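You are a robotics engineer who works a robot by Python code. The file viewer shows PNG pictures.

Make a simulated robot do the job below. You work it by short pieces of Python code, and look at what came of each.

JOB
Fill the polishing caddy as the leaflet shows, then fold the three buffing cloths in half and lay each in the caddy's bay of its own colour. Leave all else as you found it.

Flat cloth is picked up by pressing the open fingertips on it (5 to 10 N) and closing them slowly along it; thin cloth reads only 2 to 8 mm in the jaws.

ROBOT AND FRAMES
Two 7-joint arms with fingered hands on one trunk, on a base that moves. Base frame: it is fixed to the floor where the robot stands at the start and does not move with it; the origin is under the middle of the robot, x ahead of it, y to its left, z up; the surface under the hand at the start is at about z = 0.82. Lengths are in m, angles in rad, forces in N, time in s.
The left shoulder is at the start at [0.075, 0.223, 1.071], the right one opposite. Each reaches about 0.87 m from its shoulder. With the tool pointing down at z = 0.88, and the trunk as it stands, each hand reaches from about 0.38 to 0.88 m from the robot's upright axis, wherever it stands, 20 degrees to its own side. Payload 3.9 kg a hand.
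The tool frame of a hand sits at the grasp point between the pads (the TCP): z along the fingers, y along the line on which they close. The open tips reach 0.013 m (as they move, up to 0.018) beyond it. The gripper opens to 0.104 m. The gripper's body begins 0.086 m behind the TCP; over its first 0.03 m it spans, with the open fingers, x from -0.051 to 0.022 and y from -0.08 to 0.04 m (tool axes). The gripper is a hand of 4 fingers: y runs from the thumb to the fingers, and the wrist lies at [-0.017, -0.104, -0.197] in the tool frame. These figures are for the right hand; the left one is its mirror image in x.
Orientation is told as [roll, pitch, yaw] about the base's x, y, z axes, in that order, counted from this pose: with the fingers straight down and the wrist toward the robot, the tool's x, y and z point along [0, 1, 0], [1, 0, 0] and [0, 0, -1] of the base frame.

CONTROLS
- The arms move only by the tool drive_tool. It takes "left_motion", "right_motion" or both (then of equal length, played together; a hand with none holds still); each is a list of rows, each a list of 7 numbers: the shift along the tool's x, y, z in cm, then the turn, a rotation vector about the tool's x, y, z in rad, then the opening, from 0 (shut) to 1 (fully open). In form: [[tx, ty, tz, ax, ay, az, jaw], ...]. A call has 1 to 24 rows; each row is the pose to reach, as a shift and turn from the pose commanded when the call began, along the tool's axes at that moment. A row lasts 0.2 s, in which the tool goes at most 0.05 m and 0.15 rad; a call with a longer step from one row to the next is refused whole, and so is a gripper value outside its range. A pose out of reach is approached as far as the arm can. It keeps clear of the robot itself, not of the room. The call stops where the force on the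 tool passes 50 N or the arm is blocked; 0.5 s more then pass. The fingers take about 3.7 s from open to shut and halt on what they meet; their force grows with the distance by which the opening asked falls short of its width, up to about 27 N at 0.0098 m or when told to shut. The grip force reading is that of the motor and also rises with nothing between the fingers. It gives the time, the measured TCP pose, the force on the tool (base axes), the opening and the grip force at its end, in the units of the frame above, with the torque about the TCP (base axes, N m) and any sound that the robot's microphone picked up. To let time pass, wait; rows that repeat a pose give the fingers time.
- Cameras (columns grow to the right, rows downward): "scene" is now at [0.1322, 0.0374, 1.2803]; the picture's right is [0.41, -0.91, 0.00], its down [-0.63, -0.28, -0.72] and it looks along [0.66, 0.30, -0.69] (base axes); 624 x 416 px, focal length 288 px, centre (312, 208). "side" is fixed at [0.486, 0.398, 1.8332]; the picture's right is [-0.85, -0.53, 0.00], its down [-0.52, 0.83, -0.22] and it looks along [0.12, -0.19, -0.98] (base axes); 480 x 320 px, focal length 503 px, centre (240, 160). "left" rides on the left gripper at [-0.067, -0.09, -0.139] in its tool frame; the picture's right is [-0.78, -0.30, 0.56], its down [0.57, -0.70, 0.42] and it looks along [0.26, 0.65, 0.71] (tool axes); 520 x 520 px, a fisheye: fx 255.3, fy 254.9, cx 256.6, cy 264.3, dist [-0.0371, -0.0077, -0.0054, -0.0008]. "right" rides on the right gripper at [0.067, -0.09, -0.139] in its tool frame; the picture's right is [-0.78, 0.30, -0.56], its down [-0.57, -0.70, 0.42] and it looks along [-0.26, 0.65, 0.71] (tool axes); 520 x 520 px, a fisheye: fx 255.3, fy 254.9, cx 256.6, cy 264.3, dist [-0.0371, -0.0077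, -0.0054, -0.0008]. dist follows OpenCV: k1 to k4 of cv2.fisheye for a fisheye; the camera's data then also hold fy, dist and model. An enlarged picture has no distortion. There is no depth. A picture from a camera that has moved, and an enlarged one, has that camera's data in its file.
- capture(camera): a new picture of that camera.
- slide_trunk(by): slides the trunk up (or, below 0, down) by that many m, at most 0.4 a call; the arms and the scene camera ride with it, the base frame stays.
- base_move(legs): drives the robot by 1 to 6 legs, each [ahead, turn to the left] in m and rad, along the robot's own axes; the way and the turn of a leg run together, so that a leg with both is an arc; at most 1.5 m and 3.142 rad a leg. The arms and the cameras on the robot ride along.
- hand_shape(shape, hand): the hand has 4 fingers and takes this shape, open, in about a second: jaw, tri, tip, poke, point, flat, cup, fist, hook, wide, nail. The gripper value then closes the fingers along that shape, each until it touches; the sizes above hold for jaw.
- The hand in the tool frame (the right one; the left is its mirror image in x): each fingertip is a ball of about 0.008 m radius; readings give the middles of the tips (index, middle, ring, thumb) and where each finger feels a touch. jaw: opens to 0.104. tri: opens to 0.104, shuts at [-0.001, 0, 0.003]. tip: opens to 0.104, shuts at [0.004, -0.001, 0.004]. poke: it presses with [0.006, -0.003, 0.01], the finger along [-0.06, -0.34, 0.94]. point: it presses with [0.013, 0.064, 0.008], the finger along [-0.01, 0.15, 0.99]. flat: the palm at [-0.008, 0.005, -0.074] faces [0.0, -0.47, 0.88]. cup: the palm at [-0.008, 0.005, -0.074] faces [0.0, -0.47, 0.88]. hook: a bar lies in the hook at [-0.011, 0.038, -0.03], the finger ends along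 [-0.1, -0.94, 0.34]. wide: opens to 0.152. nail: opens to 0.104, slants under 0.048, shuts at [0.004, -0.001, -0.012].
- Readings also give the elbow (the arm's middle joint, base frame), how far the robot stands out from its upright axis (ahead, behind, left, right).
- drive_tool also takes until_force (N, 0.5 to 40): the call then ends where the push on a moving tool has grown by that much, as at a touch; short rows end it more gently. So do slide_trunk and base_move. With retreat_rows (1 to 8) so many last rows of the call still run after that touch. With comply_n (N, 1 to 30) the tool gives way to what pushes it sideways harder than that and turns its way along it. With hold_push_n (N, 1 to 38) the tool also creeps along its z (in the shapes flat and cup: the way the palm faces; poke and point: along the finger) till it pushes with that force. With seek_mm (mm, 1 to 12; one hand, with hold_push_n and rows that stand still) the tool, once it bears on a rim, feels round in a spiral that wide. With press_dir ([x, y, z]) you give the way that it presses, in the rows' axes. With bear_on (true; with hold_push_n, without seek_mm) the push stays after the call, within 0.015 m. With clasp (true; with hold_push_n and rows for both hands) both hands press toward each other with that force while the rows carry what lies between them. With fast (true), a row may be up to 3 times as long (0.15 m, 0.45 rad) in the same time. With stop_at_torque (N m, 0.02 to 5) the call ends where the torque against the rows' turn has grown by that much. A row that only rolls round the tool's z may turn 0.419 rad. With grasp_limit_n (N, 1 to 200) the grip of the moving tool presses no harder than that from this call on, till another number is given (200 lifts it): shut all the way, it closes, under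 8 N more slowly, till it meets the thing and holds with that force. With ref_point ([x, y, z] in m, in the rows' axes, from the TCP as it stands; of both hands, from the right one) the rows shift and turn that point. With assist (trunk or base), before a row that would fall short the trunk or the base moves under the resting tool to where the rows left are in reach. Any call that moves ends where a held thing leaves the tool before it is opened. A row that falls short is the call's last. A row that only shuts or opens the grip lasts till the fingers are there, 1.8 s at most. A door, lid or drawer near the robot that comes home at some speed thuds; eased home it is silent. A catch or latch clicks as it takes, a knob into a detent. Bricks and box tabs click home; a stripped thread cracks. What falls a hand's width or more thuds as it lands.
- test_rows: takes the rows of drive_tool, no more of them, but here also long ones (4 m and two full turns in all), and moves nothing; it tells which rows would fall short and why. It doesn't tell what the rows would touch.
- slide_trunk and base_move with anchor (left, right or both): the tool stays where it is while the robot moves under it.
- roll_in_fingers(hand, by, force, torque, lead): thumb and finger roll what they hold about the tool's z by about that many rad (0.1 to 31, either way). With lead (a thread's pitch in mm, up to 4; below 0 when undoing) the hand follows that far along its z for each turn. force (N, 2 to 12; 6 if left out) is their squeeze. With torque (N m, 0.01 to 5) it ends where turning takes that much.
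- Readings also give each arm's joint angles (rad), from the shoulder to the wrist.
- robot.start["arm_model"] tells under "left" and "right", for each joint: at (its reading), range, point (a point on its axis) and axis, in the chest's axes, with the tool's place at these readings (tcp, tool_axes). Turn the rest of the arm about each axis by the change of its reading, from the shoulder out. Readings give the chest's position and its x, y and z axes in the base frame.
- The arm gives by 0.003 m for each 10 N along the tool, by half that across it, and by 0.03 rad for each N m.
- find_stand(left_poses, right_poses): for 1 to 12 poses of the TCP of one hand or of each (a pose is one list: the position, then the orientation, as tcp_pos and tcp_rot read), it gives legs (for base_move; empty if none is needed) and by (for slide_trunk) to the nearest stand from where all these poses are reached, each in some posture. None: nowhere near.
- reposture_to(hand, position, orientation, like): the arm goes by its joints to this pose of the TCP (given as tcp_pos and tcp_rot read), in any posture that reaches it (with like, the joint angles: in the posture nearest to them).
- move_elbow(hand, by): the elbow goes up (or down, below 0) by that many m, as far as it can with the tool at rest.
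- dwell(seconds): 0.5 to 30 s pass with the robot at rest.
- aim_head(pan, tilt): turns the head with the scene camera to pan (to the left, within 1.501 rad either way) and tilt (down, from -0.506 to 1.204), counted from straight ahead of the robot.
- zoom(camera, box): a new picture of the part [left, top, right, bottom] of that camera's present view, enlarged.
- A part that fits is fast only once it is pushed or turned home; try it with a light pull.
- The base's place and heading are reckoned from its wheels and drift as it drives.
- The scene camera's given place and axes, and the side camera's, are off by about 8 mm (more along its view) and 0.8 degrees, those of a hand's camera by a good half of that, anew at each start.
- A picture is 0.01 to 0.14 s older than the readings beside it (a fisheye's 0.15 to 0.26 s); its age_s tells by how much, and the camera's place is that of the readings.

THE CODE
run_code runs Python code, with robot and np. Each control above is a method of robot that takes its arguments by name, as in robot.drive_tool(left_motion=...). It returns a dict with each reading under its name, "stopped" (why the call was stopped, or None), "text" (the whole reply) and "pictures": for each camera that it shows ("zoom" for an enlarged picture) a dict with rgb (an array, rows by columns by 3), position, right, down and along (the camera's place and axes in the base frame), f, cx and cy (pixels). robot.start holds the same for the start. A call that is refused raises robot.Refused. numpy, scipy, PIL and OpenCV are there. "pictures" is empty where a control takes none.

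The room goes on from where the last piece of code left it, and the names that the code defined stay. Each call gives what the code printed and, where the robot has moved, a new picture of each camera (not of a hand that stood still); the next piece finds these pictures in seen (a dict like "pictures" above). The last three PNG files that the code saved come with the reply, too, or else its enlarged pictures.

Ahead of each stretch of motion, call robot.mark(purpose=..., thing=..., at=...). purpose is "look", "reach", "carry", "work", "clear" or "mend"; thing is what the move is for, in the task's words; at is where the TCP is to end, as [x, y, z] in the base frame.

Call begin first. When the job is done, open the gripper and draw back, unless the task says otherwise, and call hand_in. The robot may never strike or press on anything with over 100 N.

Request:
begin()

```text
The code runs in /workdir/runs/start0.
t: 0.0
left_tcp_pos: [0.4908, 0.3564, 1.0177]
left_tcp_rot: [0.0, 0.007, 0.002]
left_force: [0.0, 0.0, 0.0]
left_ft_torque: [0.0, 0.0, 0.0]
left_finger_gap: 0.1037
left_grasp_force: 0.3
left_shape: jaw
left_fingertips: [[-0.0118, 0.0588, 0.0031], [0.011, 0.0599, 0.004], [0.0346, 0.0605, -0.0001], [0.0, -0.0595, 0.0015]]
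left_joint angles: [0.251, 1.208, 0.302, 2.264, 1.206, -1.712, 0.607]
left_elbow: [0.1449, 0.493, 0.9889]
right_tcp_pos: [0.5951, -0.0366, 0.974]
right_tcp_rot: [-0.009, 0.002, -0.002]
right_force: [0.0, 0.0, 0.0]
right_ft_torque: [0.0, 0.0, 0.0]
right_finger_gap: 0.1037
right_grasp_force: 0.0
right_shape: jaw
right_fingertips: [[0.0128, 0.0595, 0.0031], [-0.0114, 0.0599, 0.004], [-0.0353, 0.0594, -0.0005], [-0.0001, -0.0599, 0.001]]
right_joint angles: [1.101, 0.634, -0.759, 1.925, 0.73, -1.789, 1.129]
right_elbow: [0.3481, -0.3232, 1.0011]
trunk travel left (down, up): [-0.523, 0.417]
robot x, y, heading: [-0.0007, -0.0013, -0.003]
stands out: [0.67, 0.24, 0.57, 0.4]
chest position: [0.0002, 0.0003, 1.0705]
chest axes: [[1.0, 0.0, -0.0002], [0.0, 1.0, -0.0001], [0.0002, 0.0001, 1.0]]
head pan, tilt: [0.426, 0.761]
at 0 s; pictures: scene, right, left, side
```

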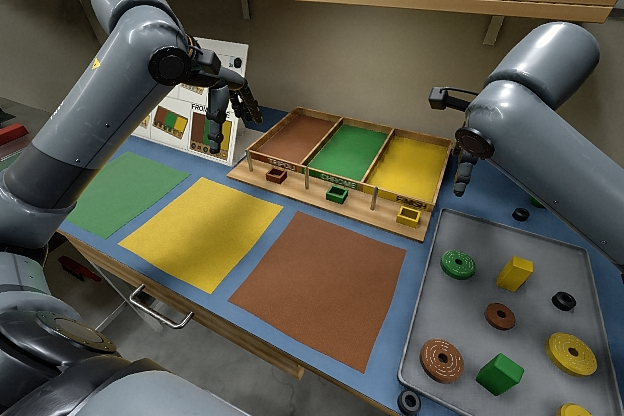

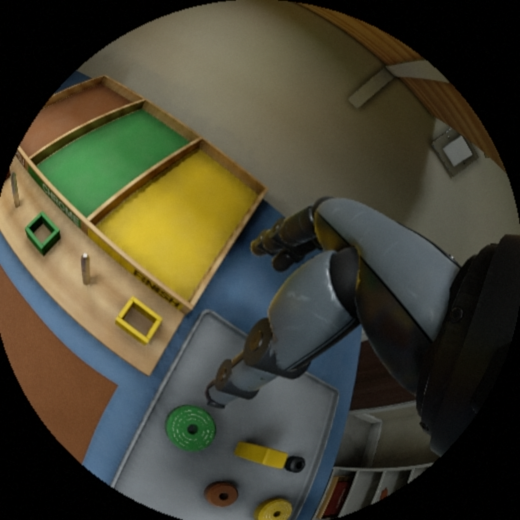

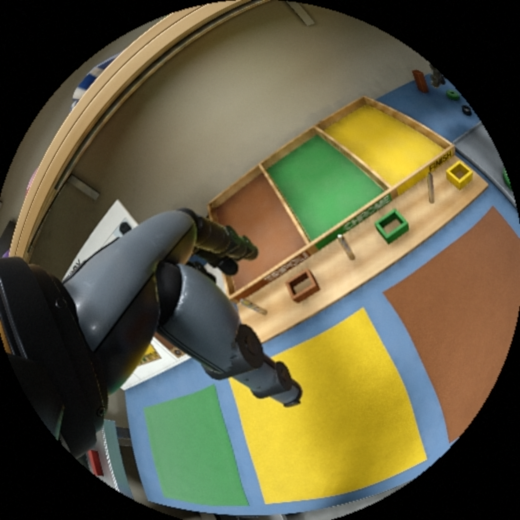

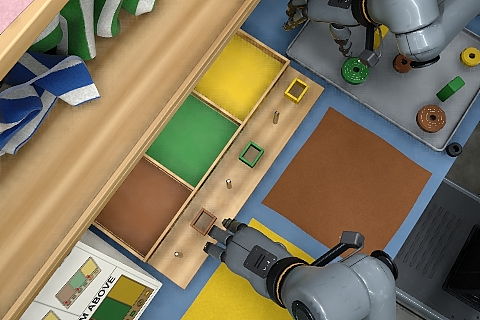

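```python
import numpy as np
from PIL import Image
print(robot.start.keys())
for k,v in robot.start['pictures'].items():
    print(k,{a:(b if a!='rgb' else b.shape) for a,b in v.items()})
print(robot.start['arm_model'])
z=robot.zoom(camera='scene',box=[120,25,280,175]); Image.fromarray(z['pictures']['zoom']['rgb']).save('a.png')
z=robot.zoom(camera='side',box=[0,220,170,320]); Image.fromarray(z['pictures']['zoom']['rgb']).save('b.png')
z=robot.zoom(camera='scene',box=[390,190,624,416]); Image.fromarray(z['pictures']['zoom']['rgb']).save('c.png')
print(z['text'])
```

```text
dict_keys(['stopped', 'text', 't', 'left_tcp_pos', 'left_tcp_rot', 'left_force', 'left_ft_torque', 'left_finger_gap', 'left_grasp_force', 'left_shape', 'left_fingertips', 'left_joint angles', 'left_elbow', 'right_tcp_pos', 'right_tcp_rot', 'right_force', 'right_ft_torque', 'right_finger_gap', 'right_grasp_force', 'right_shape', 'right_fingertips', 'right_joint angles', 'right_elbow', 'trunk travel left (down, up)', 'robot x, y, heading', 'stands out', 'chest position', 'chest axes', 'head pan, tilt', 'pictures', 'arm_model'])
scene {'position': array([0.1322, 0.0374, 1.2803]), 'right': array([ 0.4126, -0.9109,  0.    ]), 'down': array([-0.6286, -0.2848, -0.7237]), 'along': array([ 0.6592,  0.2986, -0.6901]), 'f': 288.5, 'cx': 312.0, 'cy': 208.0, 'age_s': 0.131, 'rgb': (416, 624, 3)}
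right {'position': array([0.5057, 0.0311, 1.1128]), 'right': array([ 0.297 , -0.772 ,  0.5619]), 'down': array([-0.7031, -0.575 , -0.4184]), 'along': array([ 0.6461, -0.2708, -0.7136]), 'f': 255.3, 'cx': 256.6, 'cy': 264.3, 'fy': 254.9, 'dist': array([-0.0371, -0.0077, -0.0054, -0.0008]), 'model': 'fisheye', 'age_s': 0.212, 'rgb': (520, 520, 3)}
left {'position': array([0.402 , 0.2889, 1.1571]), 'right': array([-0.2988, -0.7757, -0.556 ]), 'down': array([-0.7054,  0.5719, -0.4187]), 'along': array([ 0.6428,  0.267 , -0.718 ]), 'f': 255.3, 'cx': 256.6, 'cy': 264.3, 'fy': 254.9, 'dist': array([-0.0371, -0.0077, -0.0054, -0.0008]), 'model': 'fisheye', 'age_s': 0.188, 'rgb': (520, 520, 3)}
side {'position': array([0.486 , 0.398 , 1.8332]), 'right': array([-0.8487, -0.5288,  0.    ]), 'down': array([-0.5161,  0.8283, -0.2182]), 'along': array([ 0.1154, -0.1852, -0.9759]), 'f': 503.3, 'cx': 240.0, 'cy': 160.0, 'age_s': 0.126, 'rgb': (320, 480, 3)}
{'left': {'at': [0.25185, 1.20759, 0.30159, 2.26369, 1.20515, -1.71287, 0.6079], 'range': [[-1.15192, 2.96706], [-0.40143, 2.56563], [-2.56563, 2.56563], [0.03491, 2.51327], [-2.86234, 2.86234], [-2.00713, 2.00713], [-3.00197, 3.00197]], 'point': [[0.0698, 0.1534, 0.0001], [0.0749, 0.2227, 0.0007], [0.0882, 0.3033, -0.0285], [0.1451, 0.4925, -0.0817], [0.2271, 0.4529, -0.0147], [0.387, 0.3726, 0.1449], [0.4198, 0.3727, 0.1008]], 'axis': [[0.0001, -0.9553, -0.2956], [0.9684, -0.0737, 0.2382], [-0.1535, -0.9291, 0.3365], [0.4753, -0.368, -0.7992], [-0.5685, 0.5647, -0.5982], [-0.4571, -0.8214, -0.341], [-0.5966, -0.0012, 0.8026]], 'slides': [False, False, False, False, False, False, False], 'tcp': [0.4902, 0.356, -0.0523], 'tool_axes': [[-0.0015, 1.0, 0.0004], [1.0, 0.0015, -0.0065], [-0.0065, 0.0004, -1.0]]}, 'right': {'at': [1.1006,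 0.63355, -0.75852, 1.92545, 0.72867, -1.78984, 1.12975], 'range': [[-1.15192, 2.96706], [-0.40143, 2.56563], [-2.56563, 2.56563], [0.03491, 2.51327], [-2.86234, 2.86234], [-2.00713, 2.00713], [-3.00197, 3.00197]], 'point': [[0.0698, -0.1537, 0.0001], [0.0881, -0.2199, 0.0108], [0.1612, -0.258, -0.0163], [0.3475, -0.3236, -0.0697], [0.3988, -0.2312, -0.0295], [0.4906, -0.0519, 0.1007], [0.5236, -0.0523, 0.0567]], 'axis': [[-0.0001, -0.9554, 0.2954], [-0.453, -0.2633, -0.8517], [0.8424, -0.4393, -0.3121], [0.0996, -0.4423, 0.8913], [0.2041, 0.8858, 0.4167], [0.7228, -0.4234, 0.5461], [0.6001, -0.0072, -0.7999]], 'slides': [False, False, False, False, False, False, False], 'tcp': [0.5946, -0.0369, -0.0962], 'tool_axes': [[0.0013, 1.0, -0.0081], [1.0, -0.0013, -0.0022], [-0.0022, -0.0081, -1.0]]}}
1.84 times; it has an f, cx and cy of its own
at 0 s; pictures: a.png, b.png, c.png
```

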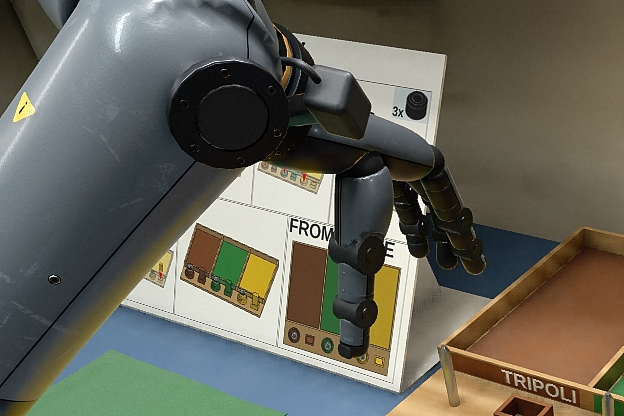

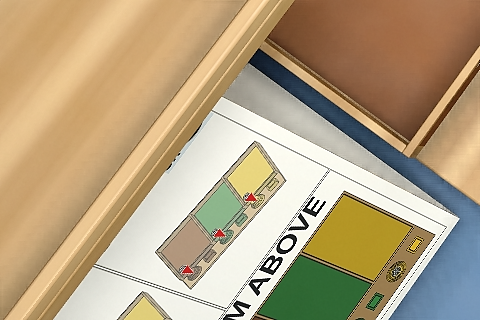

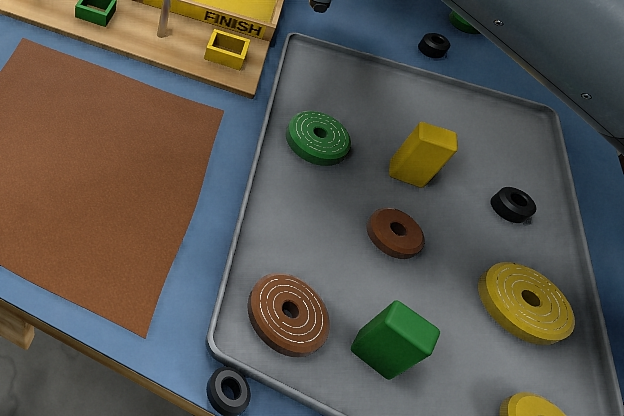

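```python
import cv2, numpy as np
from PIL import Image
from scipy.spatial.transform import Rotation as Rot
def ray(p,u,v):
    if p.get('model')=='fisheye':
        K=np.array([[p['f'],0,p['cx']],[0,p['fy'],p['cy']],[0,0,1.]])
        xd=(u-p['cx'])/p['f']; yd=(v-p['cy'])/p['fy']; td=np.hypot(xd,yd)
        th=td;k=p['dist']
        for i in range(30):
            f=th*(1+k[0]*th**2+k[1]*th**4+k[2]*th**6+k[3]*th**8)-td
            df=1+3*k[0]*th**2+5*k[1]*th**4+7*k[2]*th**6+9*k[3]*th**8
            th-=f/df
        s=np.sin(th)/max(td,1e-9)
        d=np.array(p['right'])*xd*s+np.array(p['down'])*yd*s+np.array(p['along'])*np.cos(th)
    else:
        d=np.array(p['right'])*(u-p['cx'])/p['f']+np.array(p['down'])*(v-p['cy'])/p['f']+np.array(p['along'])
    return np.array(p['position']),d/np.linalg.norm(d)
def onz(p,u,v,z):
    o,d=ray(p,u,v); return o+d*(z-o[2])/d[2]
def proj(p,X):
    r=np.array(X)-np.array(p['position'])
    x,y,z=r@np.array(p['right']),r@np.array(p['down']),r@np.array(p['along'])
    if p.get('model')=='fisheye':
        rr=np.hypot(x,y); th=np.arctan2(rr,z);k=p['dist']
        td=th*(1+k[0]*th**2+k[1]*th**4+k[2]*th**6+k[3]*th**8)
        return np.array([p['cx']+p['f']*td*x/max(rr,1e-9),p['cy']+p['fy']*td*y/max(rr,1e-9)])
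    return np.array([p['cx']+p['f']*x/z,p['cy']+p['f']*y/z])
def tri(*obs):
    A=np.zeros((3,3));b=np.zeros(3)
    for p,u,v in obs:
        o,d=ray(p,u,v);M=np.eye(3)-np.outer(d,d);A+=M;b+=M@o
    X=np.linalg.solve(A,b)
    res=[np.linalg.norm(np.cross(X-ray(p,u,v)[0],ray(p,u,v)[1])) for p,u,v in obs]
    return X,np.round(res,4)
def zm(cam,box,name):
    z=robot.zoom(camera=cam,box=box)['pictures']['zoom']; Image.fromarray(z['rgb']).save(name); return z
np.set_printoptions(precision=4,suppress=True)
S0=robot.start['pictures']
sc=S0['scene'];sd=S0['side']
for n,(u,v) in dict(leafBR=(232,166),leafBL=(130,133),cadFL=(227,177),cadFR=(423,243),br1=(298,211),br2=(406,249),br3=(365,373),br4=(228,301),y1=(202,177),y2=(283,206),y3=(211,294),y4=(118,244),g1=(128,152),g2=(191,174),g3=(105,238),trayNL=(399,380),trayFL=(442,210),trayFR=(587,249)).items():
    print(n,onz(sc,u,v,0.82))
print(tri((sc,298,211),(sd,261,202)),tri((sc,406,249),(sd,330,106)),tri((sc,365,373),(sd,432,173)))
za=zm('scene',[220,95,460,255],'a.png')
zb=zm('side',[270,0,480,170],'b.png')
zc=zm('side',[130,60,340,300],'c.png')
```

```text
leafBR [0.6331 0.5039 0.82  ]
leafBL [0.6479 0.9061 0.82  ]
cadFL [0.5871 0.4866 0.82  ]
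cadFR [ 0.5711 -0.0137  0.82  ]
br1 [0.5496 0.2616 0.82  ]
br2 [0.541 0.015 0.82 ]
br3 [0.2888 0.0242 0.82  ]
br4 [0.2999 0.2727 0.82  ]
y1 [0.5602 0.5459 0.82  ]
y2 [0.5502 0.3009 0.82  ]
y3 [0.2986 0.308  0.82  ]
y4 [0.3111 0.5538 0.82  ]
g1 [0.5661 0.8203 0.82  ]
g2 [0.5586 0.581  0.82  ]
g3 [0.3113 0.5922 0.82  ]
trayNL [ 0.3    -0.0225  0.82  ]
trayFL [ 0.6889 -0.038   0.82  ]
trayFR [ 0.6913 -0.3168  0.82  ]
(array([0.5262, 0.2555, 0.8414]), array([0.0057, 0.0057])) (array([0.5061, 0.0185, 0.8579]), array([0.002, 0.002])) (array([0.2701, 0.031 , 0.8638]), array([0.0066, 0.0066]))
at 0 s; pictures: a.png, b.png, c.png
```

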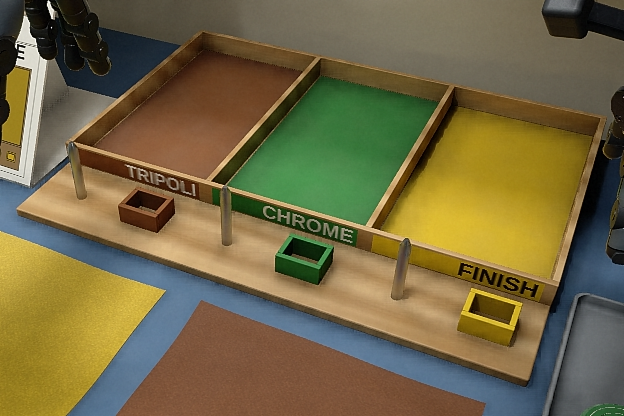

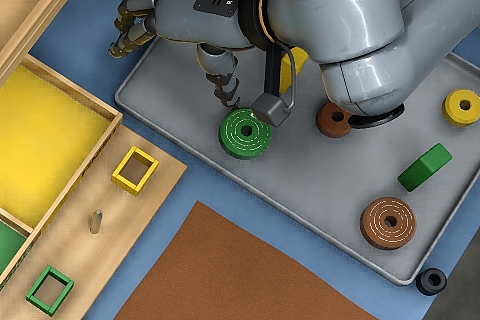

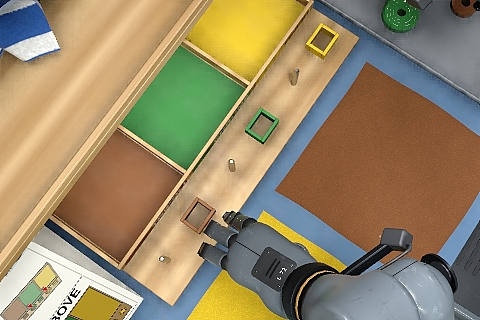

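```python
R0=np.array([[0,1,0],[1,0,0],[0,0,-1.]]).T
def RR(r=0,p=0,y=0): return Rot.from_euler('xyz',[r,p,y]).as_matrix()@R0
def rpy(R): return Rot.from_matrix(R@R0.T).as_euler('xyz')
last=dict(robot.start)
JAW={'left':1.0,'right':1.0}
def upd(r):
    for k,v in r.items():
        if k not in('pictures',): last[k]=v
    return r
def pose(h): return np.array(last[h+'_tcp_pos'],float),RR(*last[h+'_tcp_rot'])
def show(r,hs=('left','right')):
    print('t',r.get('t'),'stopped:',r.get('stopped'))
    for h in hs:
        if h+'_tcp_pos' in r:
            print(' ',h,'pos',r[h+'_tcp_pos'],'rot',r[h+'_tcp_rot'],'F',r[h+'_force'],'T',r[h+'_ft_torque'],'gap',r[h+'_finger_gap'],'gf',r[h+'_grasp_force'])
def path(h,wps,step=0.04,astep=0.12,n=None,ease=True,blend=0.03,start=None):
    """wps: list of (pos,R or None,jaw or None). returns list of (p,R,jaw) samples along a path with rounded corners"""
    p,R=pose(h) if start is None else start[:2]; j=JAW[h] if start is None else start[2]
    P=[p];Rs=[R];J=[j]
    for w in wps:
        w=list(w)+[None]*(3-len(w))
        P.append(np.array(w[0],float) if w[0] is not None else P[-1]);Rs.append(w[1] if w[1] is not None else Rs[-1]);J.append(w[2] if w[2] is not None else J[-1])
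    cost=[max(np.linalg.norm(P[i+1]-P[i])/step,Rot.from_matrix(Rs[i].T@Rs[i+1]).magnitude()/astep,1e-3) for i in range(len(P)-1)]
    S=np.concatenate([[0],np.cumsum(cost)]);T=S[-1]
    def at(s):
        s=min(max(s,0),T);i=min(np.searchsorted(S,s,side='right')-1,len(cost)-1);a=(s-S[i])/cost[i]
        return P[i]+(P[i+1]-P[i])*a,Rs[i]@Rot.from_rotvec(Rot.from_matrix(Rs[i].T@Rs[i+1]).as_rotvec()*a).as_matrix(),J[i]+(J[i+1]-J[i])*a
    if n is None: n=int(np.ceil(T))+(1 if ease and T>1.2 else 0)
    n=max(n,1)
    w=np.ones(n)
    if ease and n>=3: w[0]=0.55;w[-1]=0.45
    ss=np.cumsum(w)/w.sum()*T
    out=[]
    for s in ss:
        q,Rq,jq=at(s)
        b=min(blend/step,s,T-s)
        if b>1e-6 and len(P)>2: q=np.mean([at(s+b*a)[0] for a in np.linspace(-1,1,9)],axis=0)
        out.append((q,Rq,jq))
    return out
def rows(h,samples):
    p,R=pose(h)
    return [[*(R.T@(q-p)*100).tolist(),*Rot.from_matrix(R.T@Rq).as_rotvec().tolist(),float(min(1,max(0,j)))] for q,Rq,j in samples]
def drive(h,samples,**kw):
    r=None
    for i in range(0,len(samples),24):
        ch=samples[i:i+24]
        r=upd(robot.drive_tool(**{h+'_motion':rows(h,ch)},**kw)); JAW[h]=ch[-1][2]
        if r['stopped']: break
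    return r
def go(h,wps,step=0.04,astep=0.12,n=None,ease=True,blend=0.03,quiet=False,**kw):
    r=drive(h,path(h,wps,step,astep,n,ease,blend),**kw)
    if not quiet: show(r,(h,))
    return r
def test(h,wps,**k):
    s=path(h,wps,**k)
    if len(s)>24: s=[s[int(round(i))] for i in np.linspace(0,len(s)-1,24)]
    return robot.test_rows(**{h+'_motion':rows(h,s)})['text']
print(test('left',[([0.33,0.66,1.03],RR(0,0,0.35))]))
```

```text
every row is in reach
left fingertips at the last pose, as now bent (base frame): [[0.389, 0.669, 1.027], [0.382, 0.691, 1.026], [0.374, 0.713, 1.03], [0.273, 0.639, 1.029]]
at 0 s; pictures: scene, side
```

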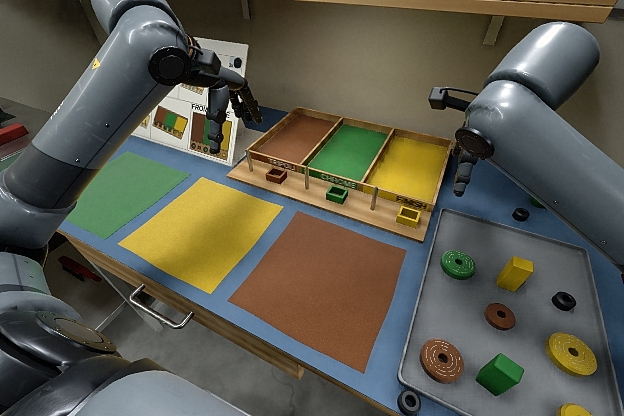

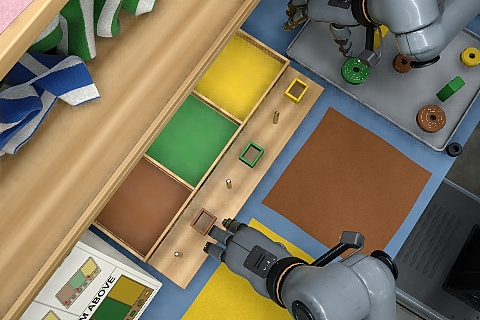

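```python
robot.mark(purpose='look',thing='leaflet',at=[0.33,0.66,1.03])
r=go('left',[([0.33,0.66,1.03],RR(0,0,0.35))])
print(r['left_elbow'])
za=zm('scene',[120,15,270,175],'a.png')
```

```text
t 2.5 stopped: None
  left pos [0.3303, 0.6602, 1.0305] rot [-0.001, -0.002, 0.347] F [0.0, -0.1, 0.1] T [0.01, 0.01, 0.0] gap 0.1037 gf 0.0
[0.028, 0.4951, 0.9739]
at 2 s; pictures: scene, left, side, a.png
```

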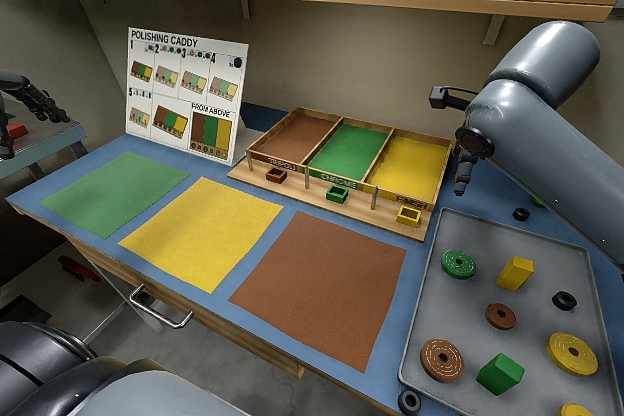

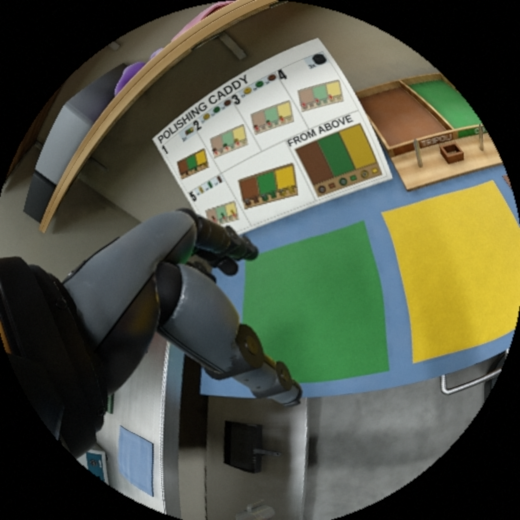

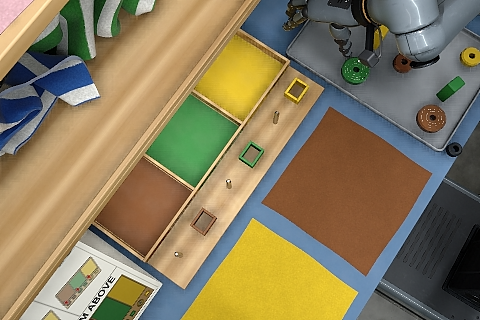

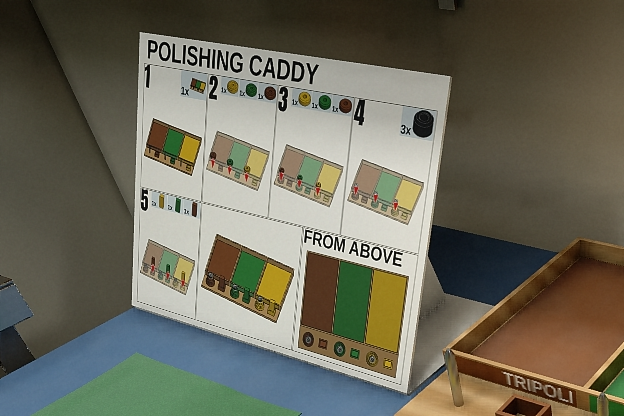

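```python
S1=dict(seen)
za=zm('scene',[150,40,214,102],'a.png')
zb=zm('scene',[195,45,252,105],'b.png')
zc=zm('scene',[122,85,195,145],'c.png')
```

```text
at 2 s; pictures: a.png, b.png, c.png
```

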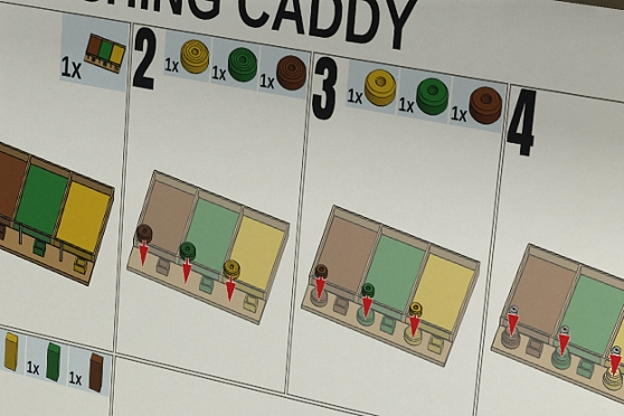

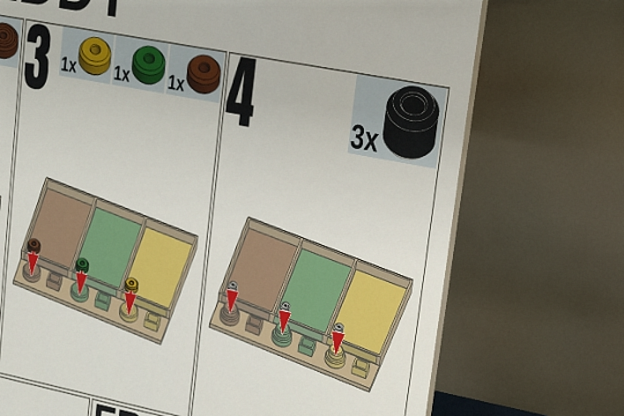

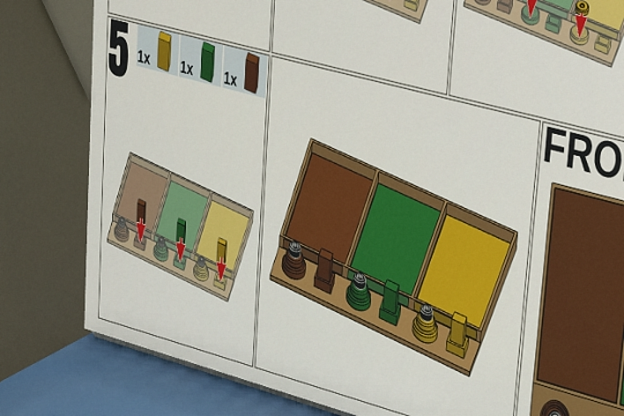

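```python
za=zm('left',[180,70,300,170],'a.png')
zb=zm('left',[270,40,390,200],'b.png')
zc=zm('left',[185,150,305,235],'c.png')
```

```text
at 2 s; pictures: a.png, b.png, c.png
```

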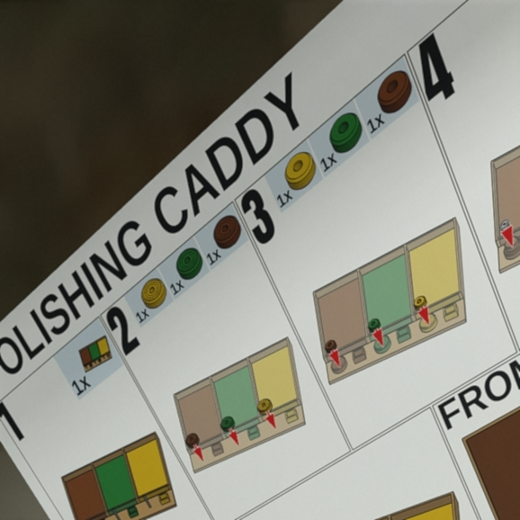

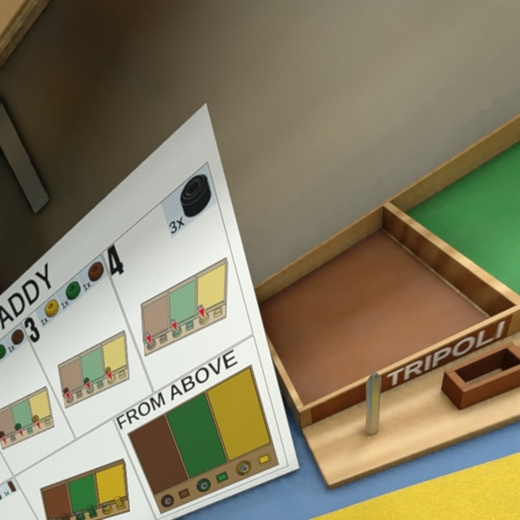

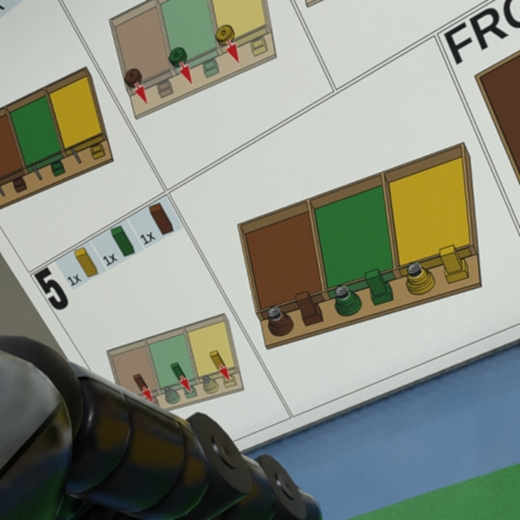

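```python
z1=zm('scene',[185,105,240,165],'b.png')
robot.mark(purpose='look',thing='parts on the tray',at=list(last['right_tcp_pos']))
r=upd(robot.aim_head(pan=-0.40,tilt=0.85))
print(r['text'])
```

```text
t: 4.0
left_tcp_pos: [0.3306, 0.6599, 1.0302]
left_tcp_rot: [0.0, -0.002, 0.347]
left_force: [0.1, 0.1, -0.1]
left_ft_torque: [-0.01, 0.0, -0.01]
left_finger_gap: 0.1037
left_grasp_force: 0.0
left_shape: jaw
left_fingertips: [[-0.0118, 0.0588, 0.0031], [0.011, 0.0599, 0.004], [0.0346, 0.0605, -0.0001], [0.0, -0.0595, 0.0015]]
left_joint angles: [-0.283, 1.127, 1.115, 1.847, 1.199, -1.778, 0.059]
left_elbow: [0.028, 0.4951, 0.9739]
right_tcp_pos: [0.5952, -0.0365, 0.9738]
right_tcp_rot: [-0.009, 0.003, -0.002]
right_force: [-0.3, 0.0, 0.1]
right_ft_torque: [0.0, -0.04, 0.0]
right_finger_gap: 0.1037
right_grasp_force: 0.0
right_shape: jaw
right_fingertips: [[0.0128, 0.0595, 0.0031], [-0.0114, 0.0599, 0.004], [-0.0353, 0.0594, -0.0005], [-0.0001, -0.0599, 0.001]]
right_joint angles: [1.103, 0.634, -0.757, 1.923, 0.73, -1.791, 1.129]
right_elbow: [0.348, -0.3232, 1.0]
trunk travel left (down, up): [-0.523, 0.417]
robot x, y, heading: [-0.0007, -0.0013, -0.003]
stands out: [0.67, 0.24, 0.72, 0.39]
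chest position: [0.0002, 0.0003, 1.0694]
chest axes: [[1.0, 0.0, -0.0001], [0.0, 1.0, -0.0002], [0.0001, 0.0002, 1.0]]
head pan, tilt: [-0.401, 0.852]
at 4 s; pictures: scene, side, b.png
```

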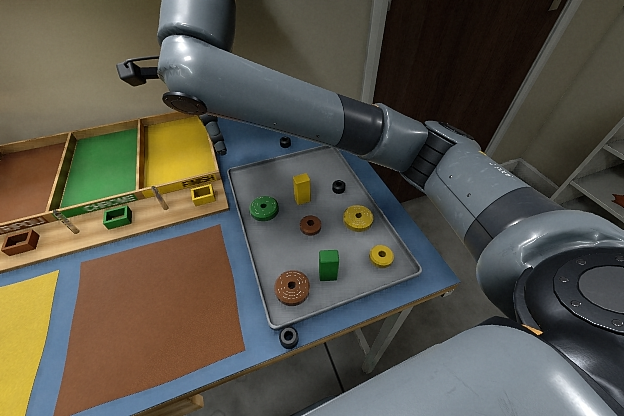

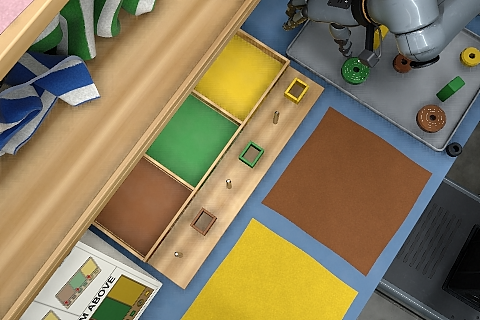

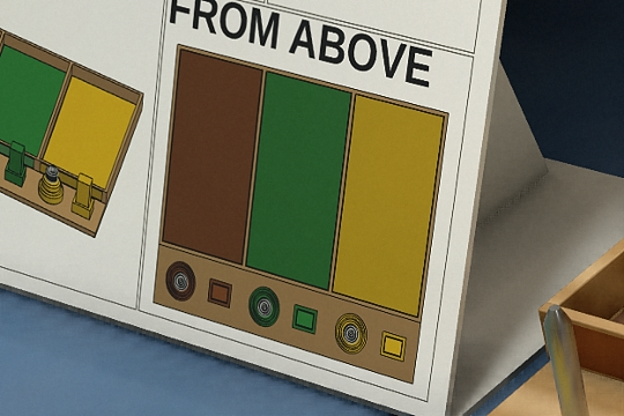

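```python
S2=dict(seen)
za=zm('scene',[235,165,345,245],'a.png')
zb=zm('scene',[255,235,375,355],'b.png')
zc=zm('scene',[315,170,425,280],'c.png')
Z2=dict(a=za,b=zb,c=zc)
print(S2['scene']['position'])
```

```text
[ 0.1284 -0.0329  1.2715]
at 4 s; pictures: a.png, b.png, c.png
```

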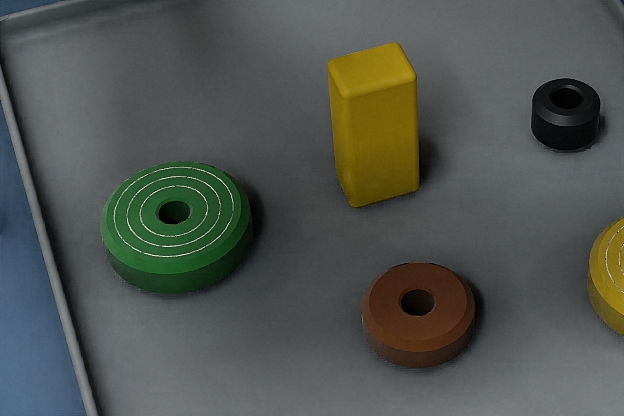

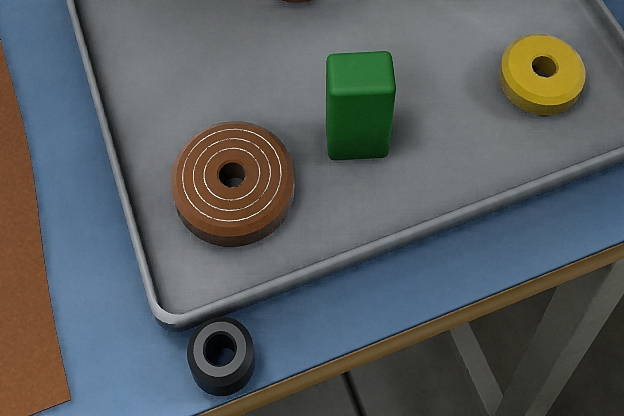

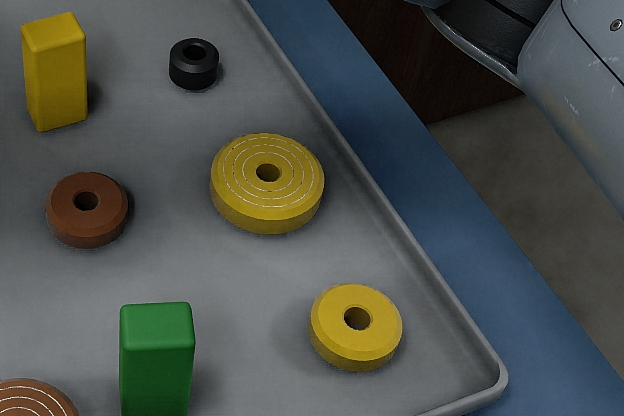

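```python
Image.fromarray(S0['left']['rgb'][40:200,380:520]).resize((840,960),Image.BICUBIC).save('a.png')
zb=zm('right',[120,280,360,520],'b.png')
zc=zm('scene',[200,90,360,190],'c.png')
```

```text
at 4 s; pictures: a.png, b.png, c.png
```

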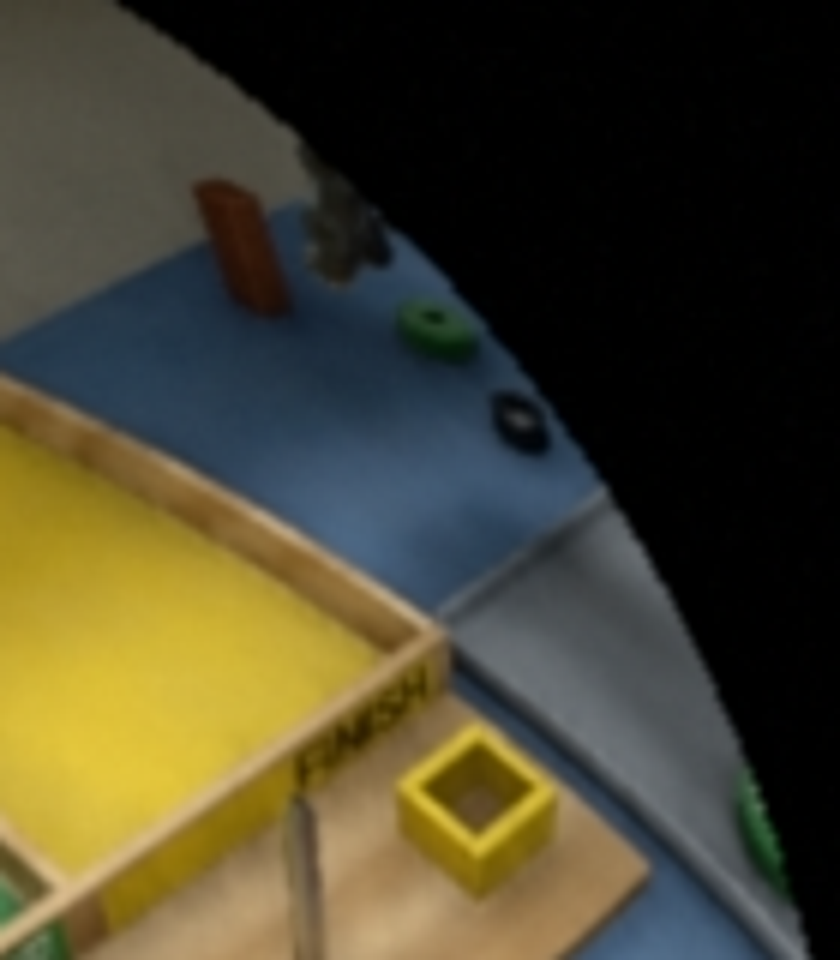

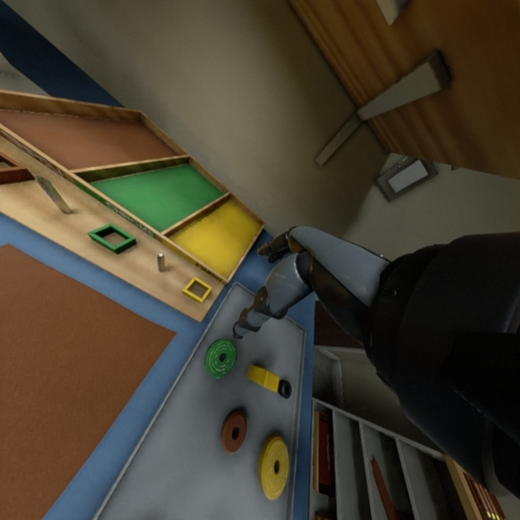

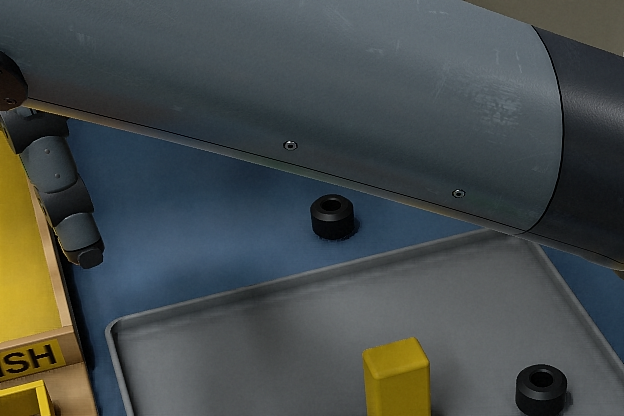

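```python
print({k:v for k,v in zb.items() if k!='rgb'})
Z={}
Z['sc2_y']=zm('scene',[135,165,240,235],'a.png')
Z['sc2_g']=zm('scene',[0,190,140,283],'b.png')
Z['sd_y']=zm('side',[230,65,350,145],'c.png')
for k in Z: print(k,{a:b for a,b in Z[k].items() if a!='rgb'})
```

```text
{'position': array([0.5059, 0.0313, 1.1127]), 'right': array([ 0.297 , -0.7719,  0.562 ]), 'down': array([-0.7032, -0.5751, -0.4182]), 'along': array([ 0.646 , -0.2709, -0.7136]), 'f': 121.2, 'cx': 259.8, 'cy': 259.8, 'age_s': 0.184}
sc2_y {'position': array([ 0.1284, -0.0329,  1.2715]), 'right': array([-0.3905, -0.9206,  0.0002]), 'down': array([-0.6923,  0.2935, -0.6592]), 'along': array([ 0.6068, -0.2576, -0.7519]), 'f': 1714.3, 'cx': 1051.9, 'cy': 255.5, 'age_s': 0.103}
sc2_g {'position': array([ 0.1284, -0.0329,  1.2715]), 'right': array([-0.3905, -0.9206,  0.0002]), 'down': array([-0.6923,  0.2935, -0.6592]), 'along': array([ 0.6068, -0.2576, -0.7519]), 'f': 1285.8, 'cx': 1390.6, 'cy': 81.0, 'age_s': 0.103}
sd_y {'position': array([0.486 , 0.398 , 1.8332]), 'right': array([-0.8487, -0.5288,  0.    ]), 'down': array([-0.5161,  0.8283, -0.2182]), 'along': array([ 0.1154, -0.1852, -0.9759]), 'f': 2013.0, 'cx': 40.0, 'cy': 380.0, 'age_s': 0.098}
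at 4 s; pictures: a.png, b.png, c.png
```

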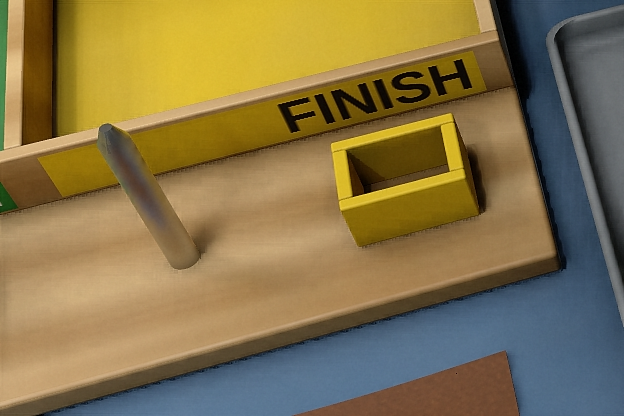

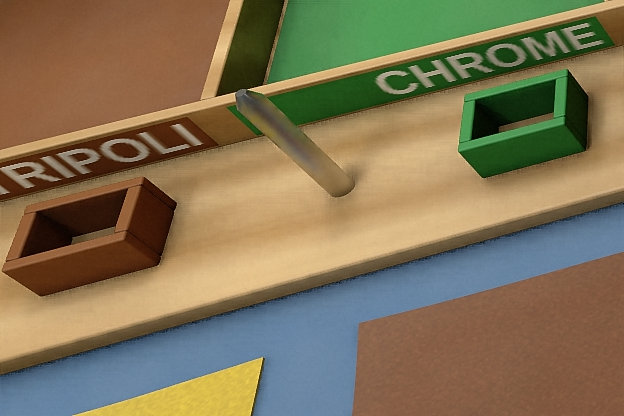

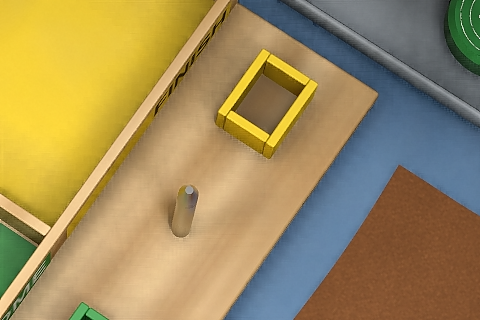

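```python
Z['sd_g']=zm('side',[175,130,295,210],'a.png')
Z['sd_b']=zm('side',[130,200,265,290],'b.png')
Z['r0_y']=zm('right',[60,240,200,380],'c.png')
for k in ['r0_y']: print(k,{a:b for a,b in Z[k].items() if a!='rgb'})
```

```text
r0_y {'position': array([0.5059, 0.0313, 1.1127]), 'right': array([ 0.297 , -0.7719,  0.562 ]), 'down': array([-0.7032, -0.5751, -0.4182]), 'along': array([ 0.646 , -0.2709, -0.7136]), 'f': 555.2, 'cx': 645.6, 'cy': 104.6, 'age_s': 0.184}
at 4 s; pictures: a.png, b.png, c.png
```

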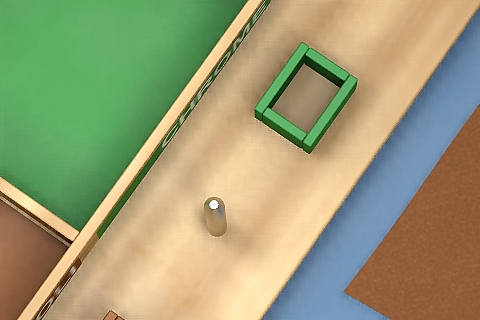

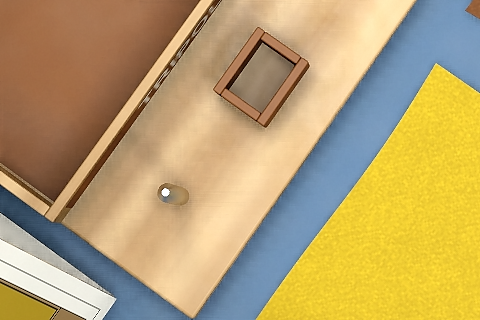

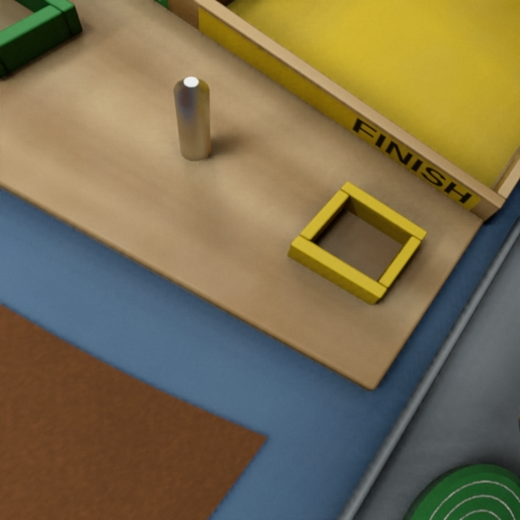

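```python
Z['r0_t']=zm('right',[160,400,280,510],'a.png')
Z['l1_b']=zm('left',[395,115,490,210],'b.png')
Z['sd_t']=zm('side',[325,35,480,160],'c.png')
```

```text
at 4 s; pictures: a.png, b.png, c.png
```

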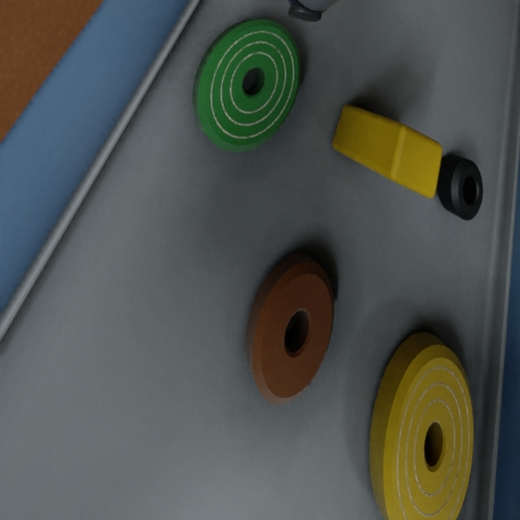

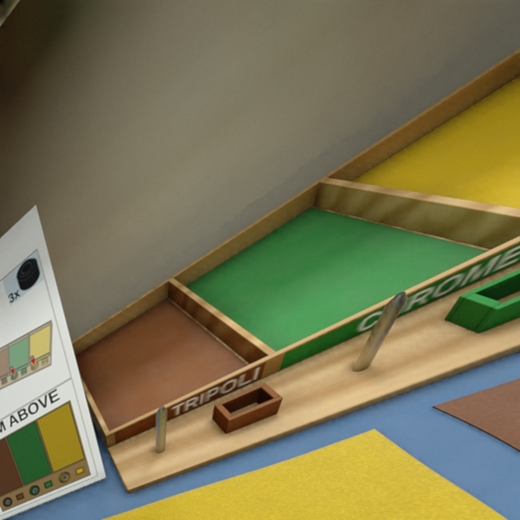

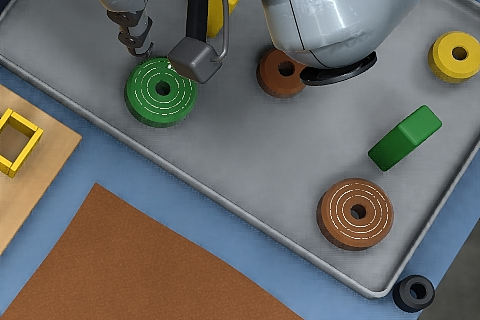

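```python
Z['r0_g']=zm('right',[5,160,100,290],'a.png')
Z['r0_f']=zm('right',[195,200,340,420],'b.png')
Z['l1_f']=zm('left',[175,200,320,420],'c.png')
```

```text
at 4 s; pictures: a.png, b.png, c.png
```

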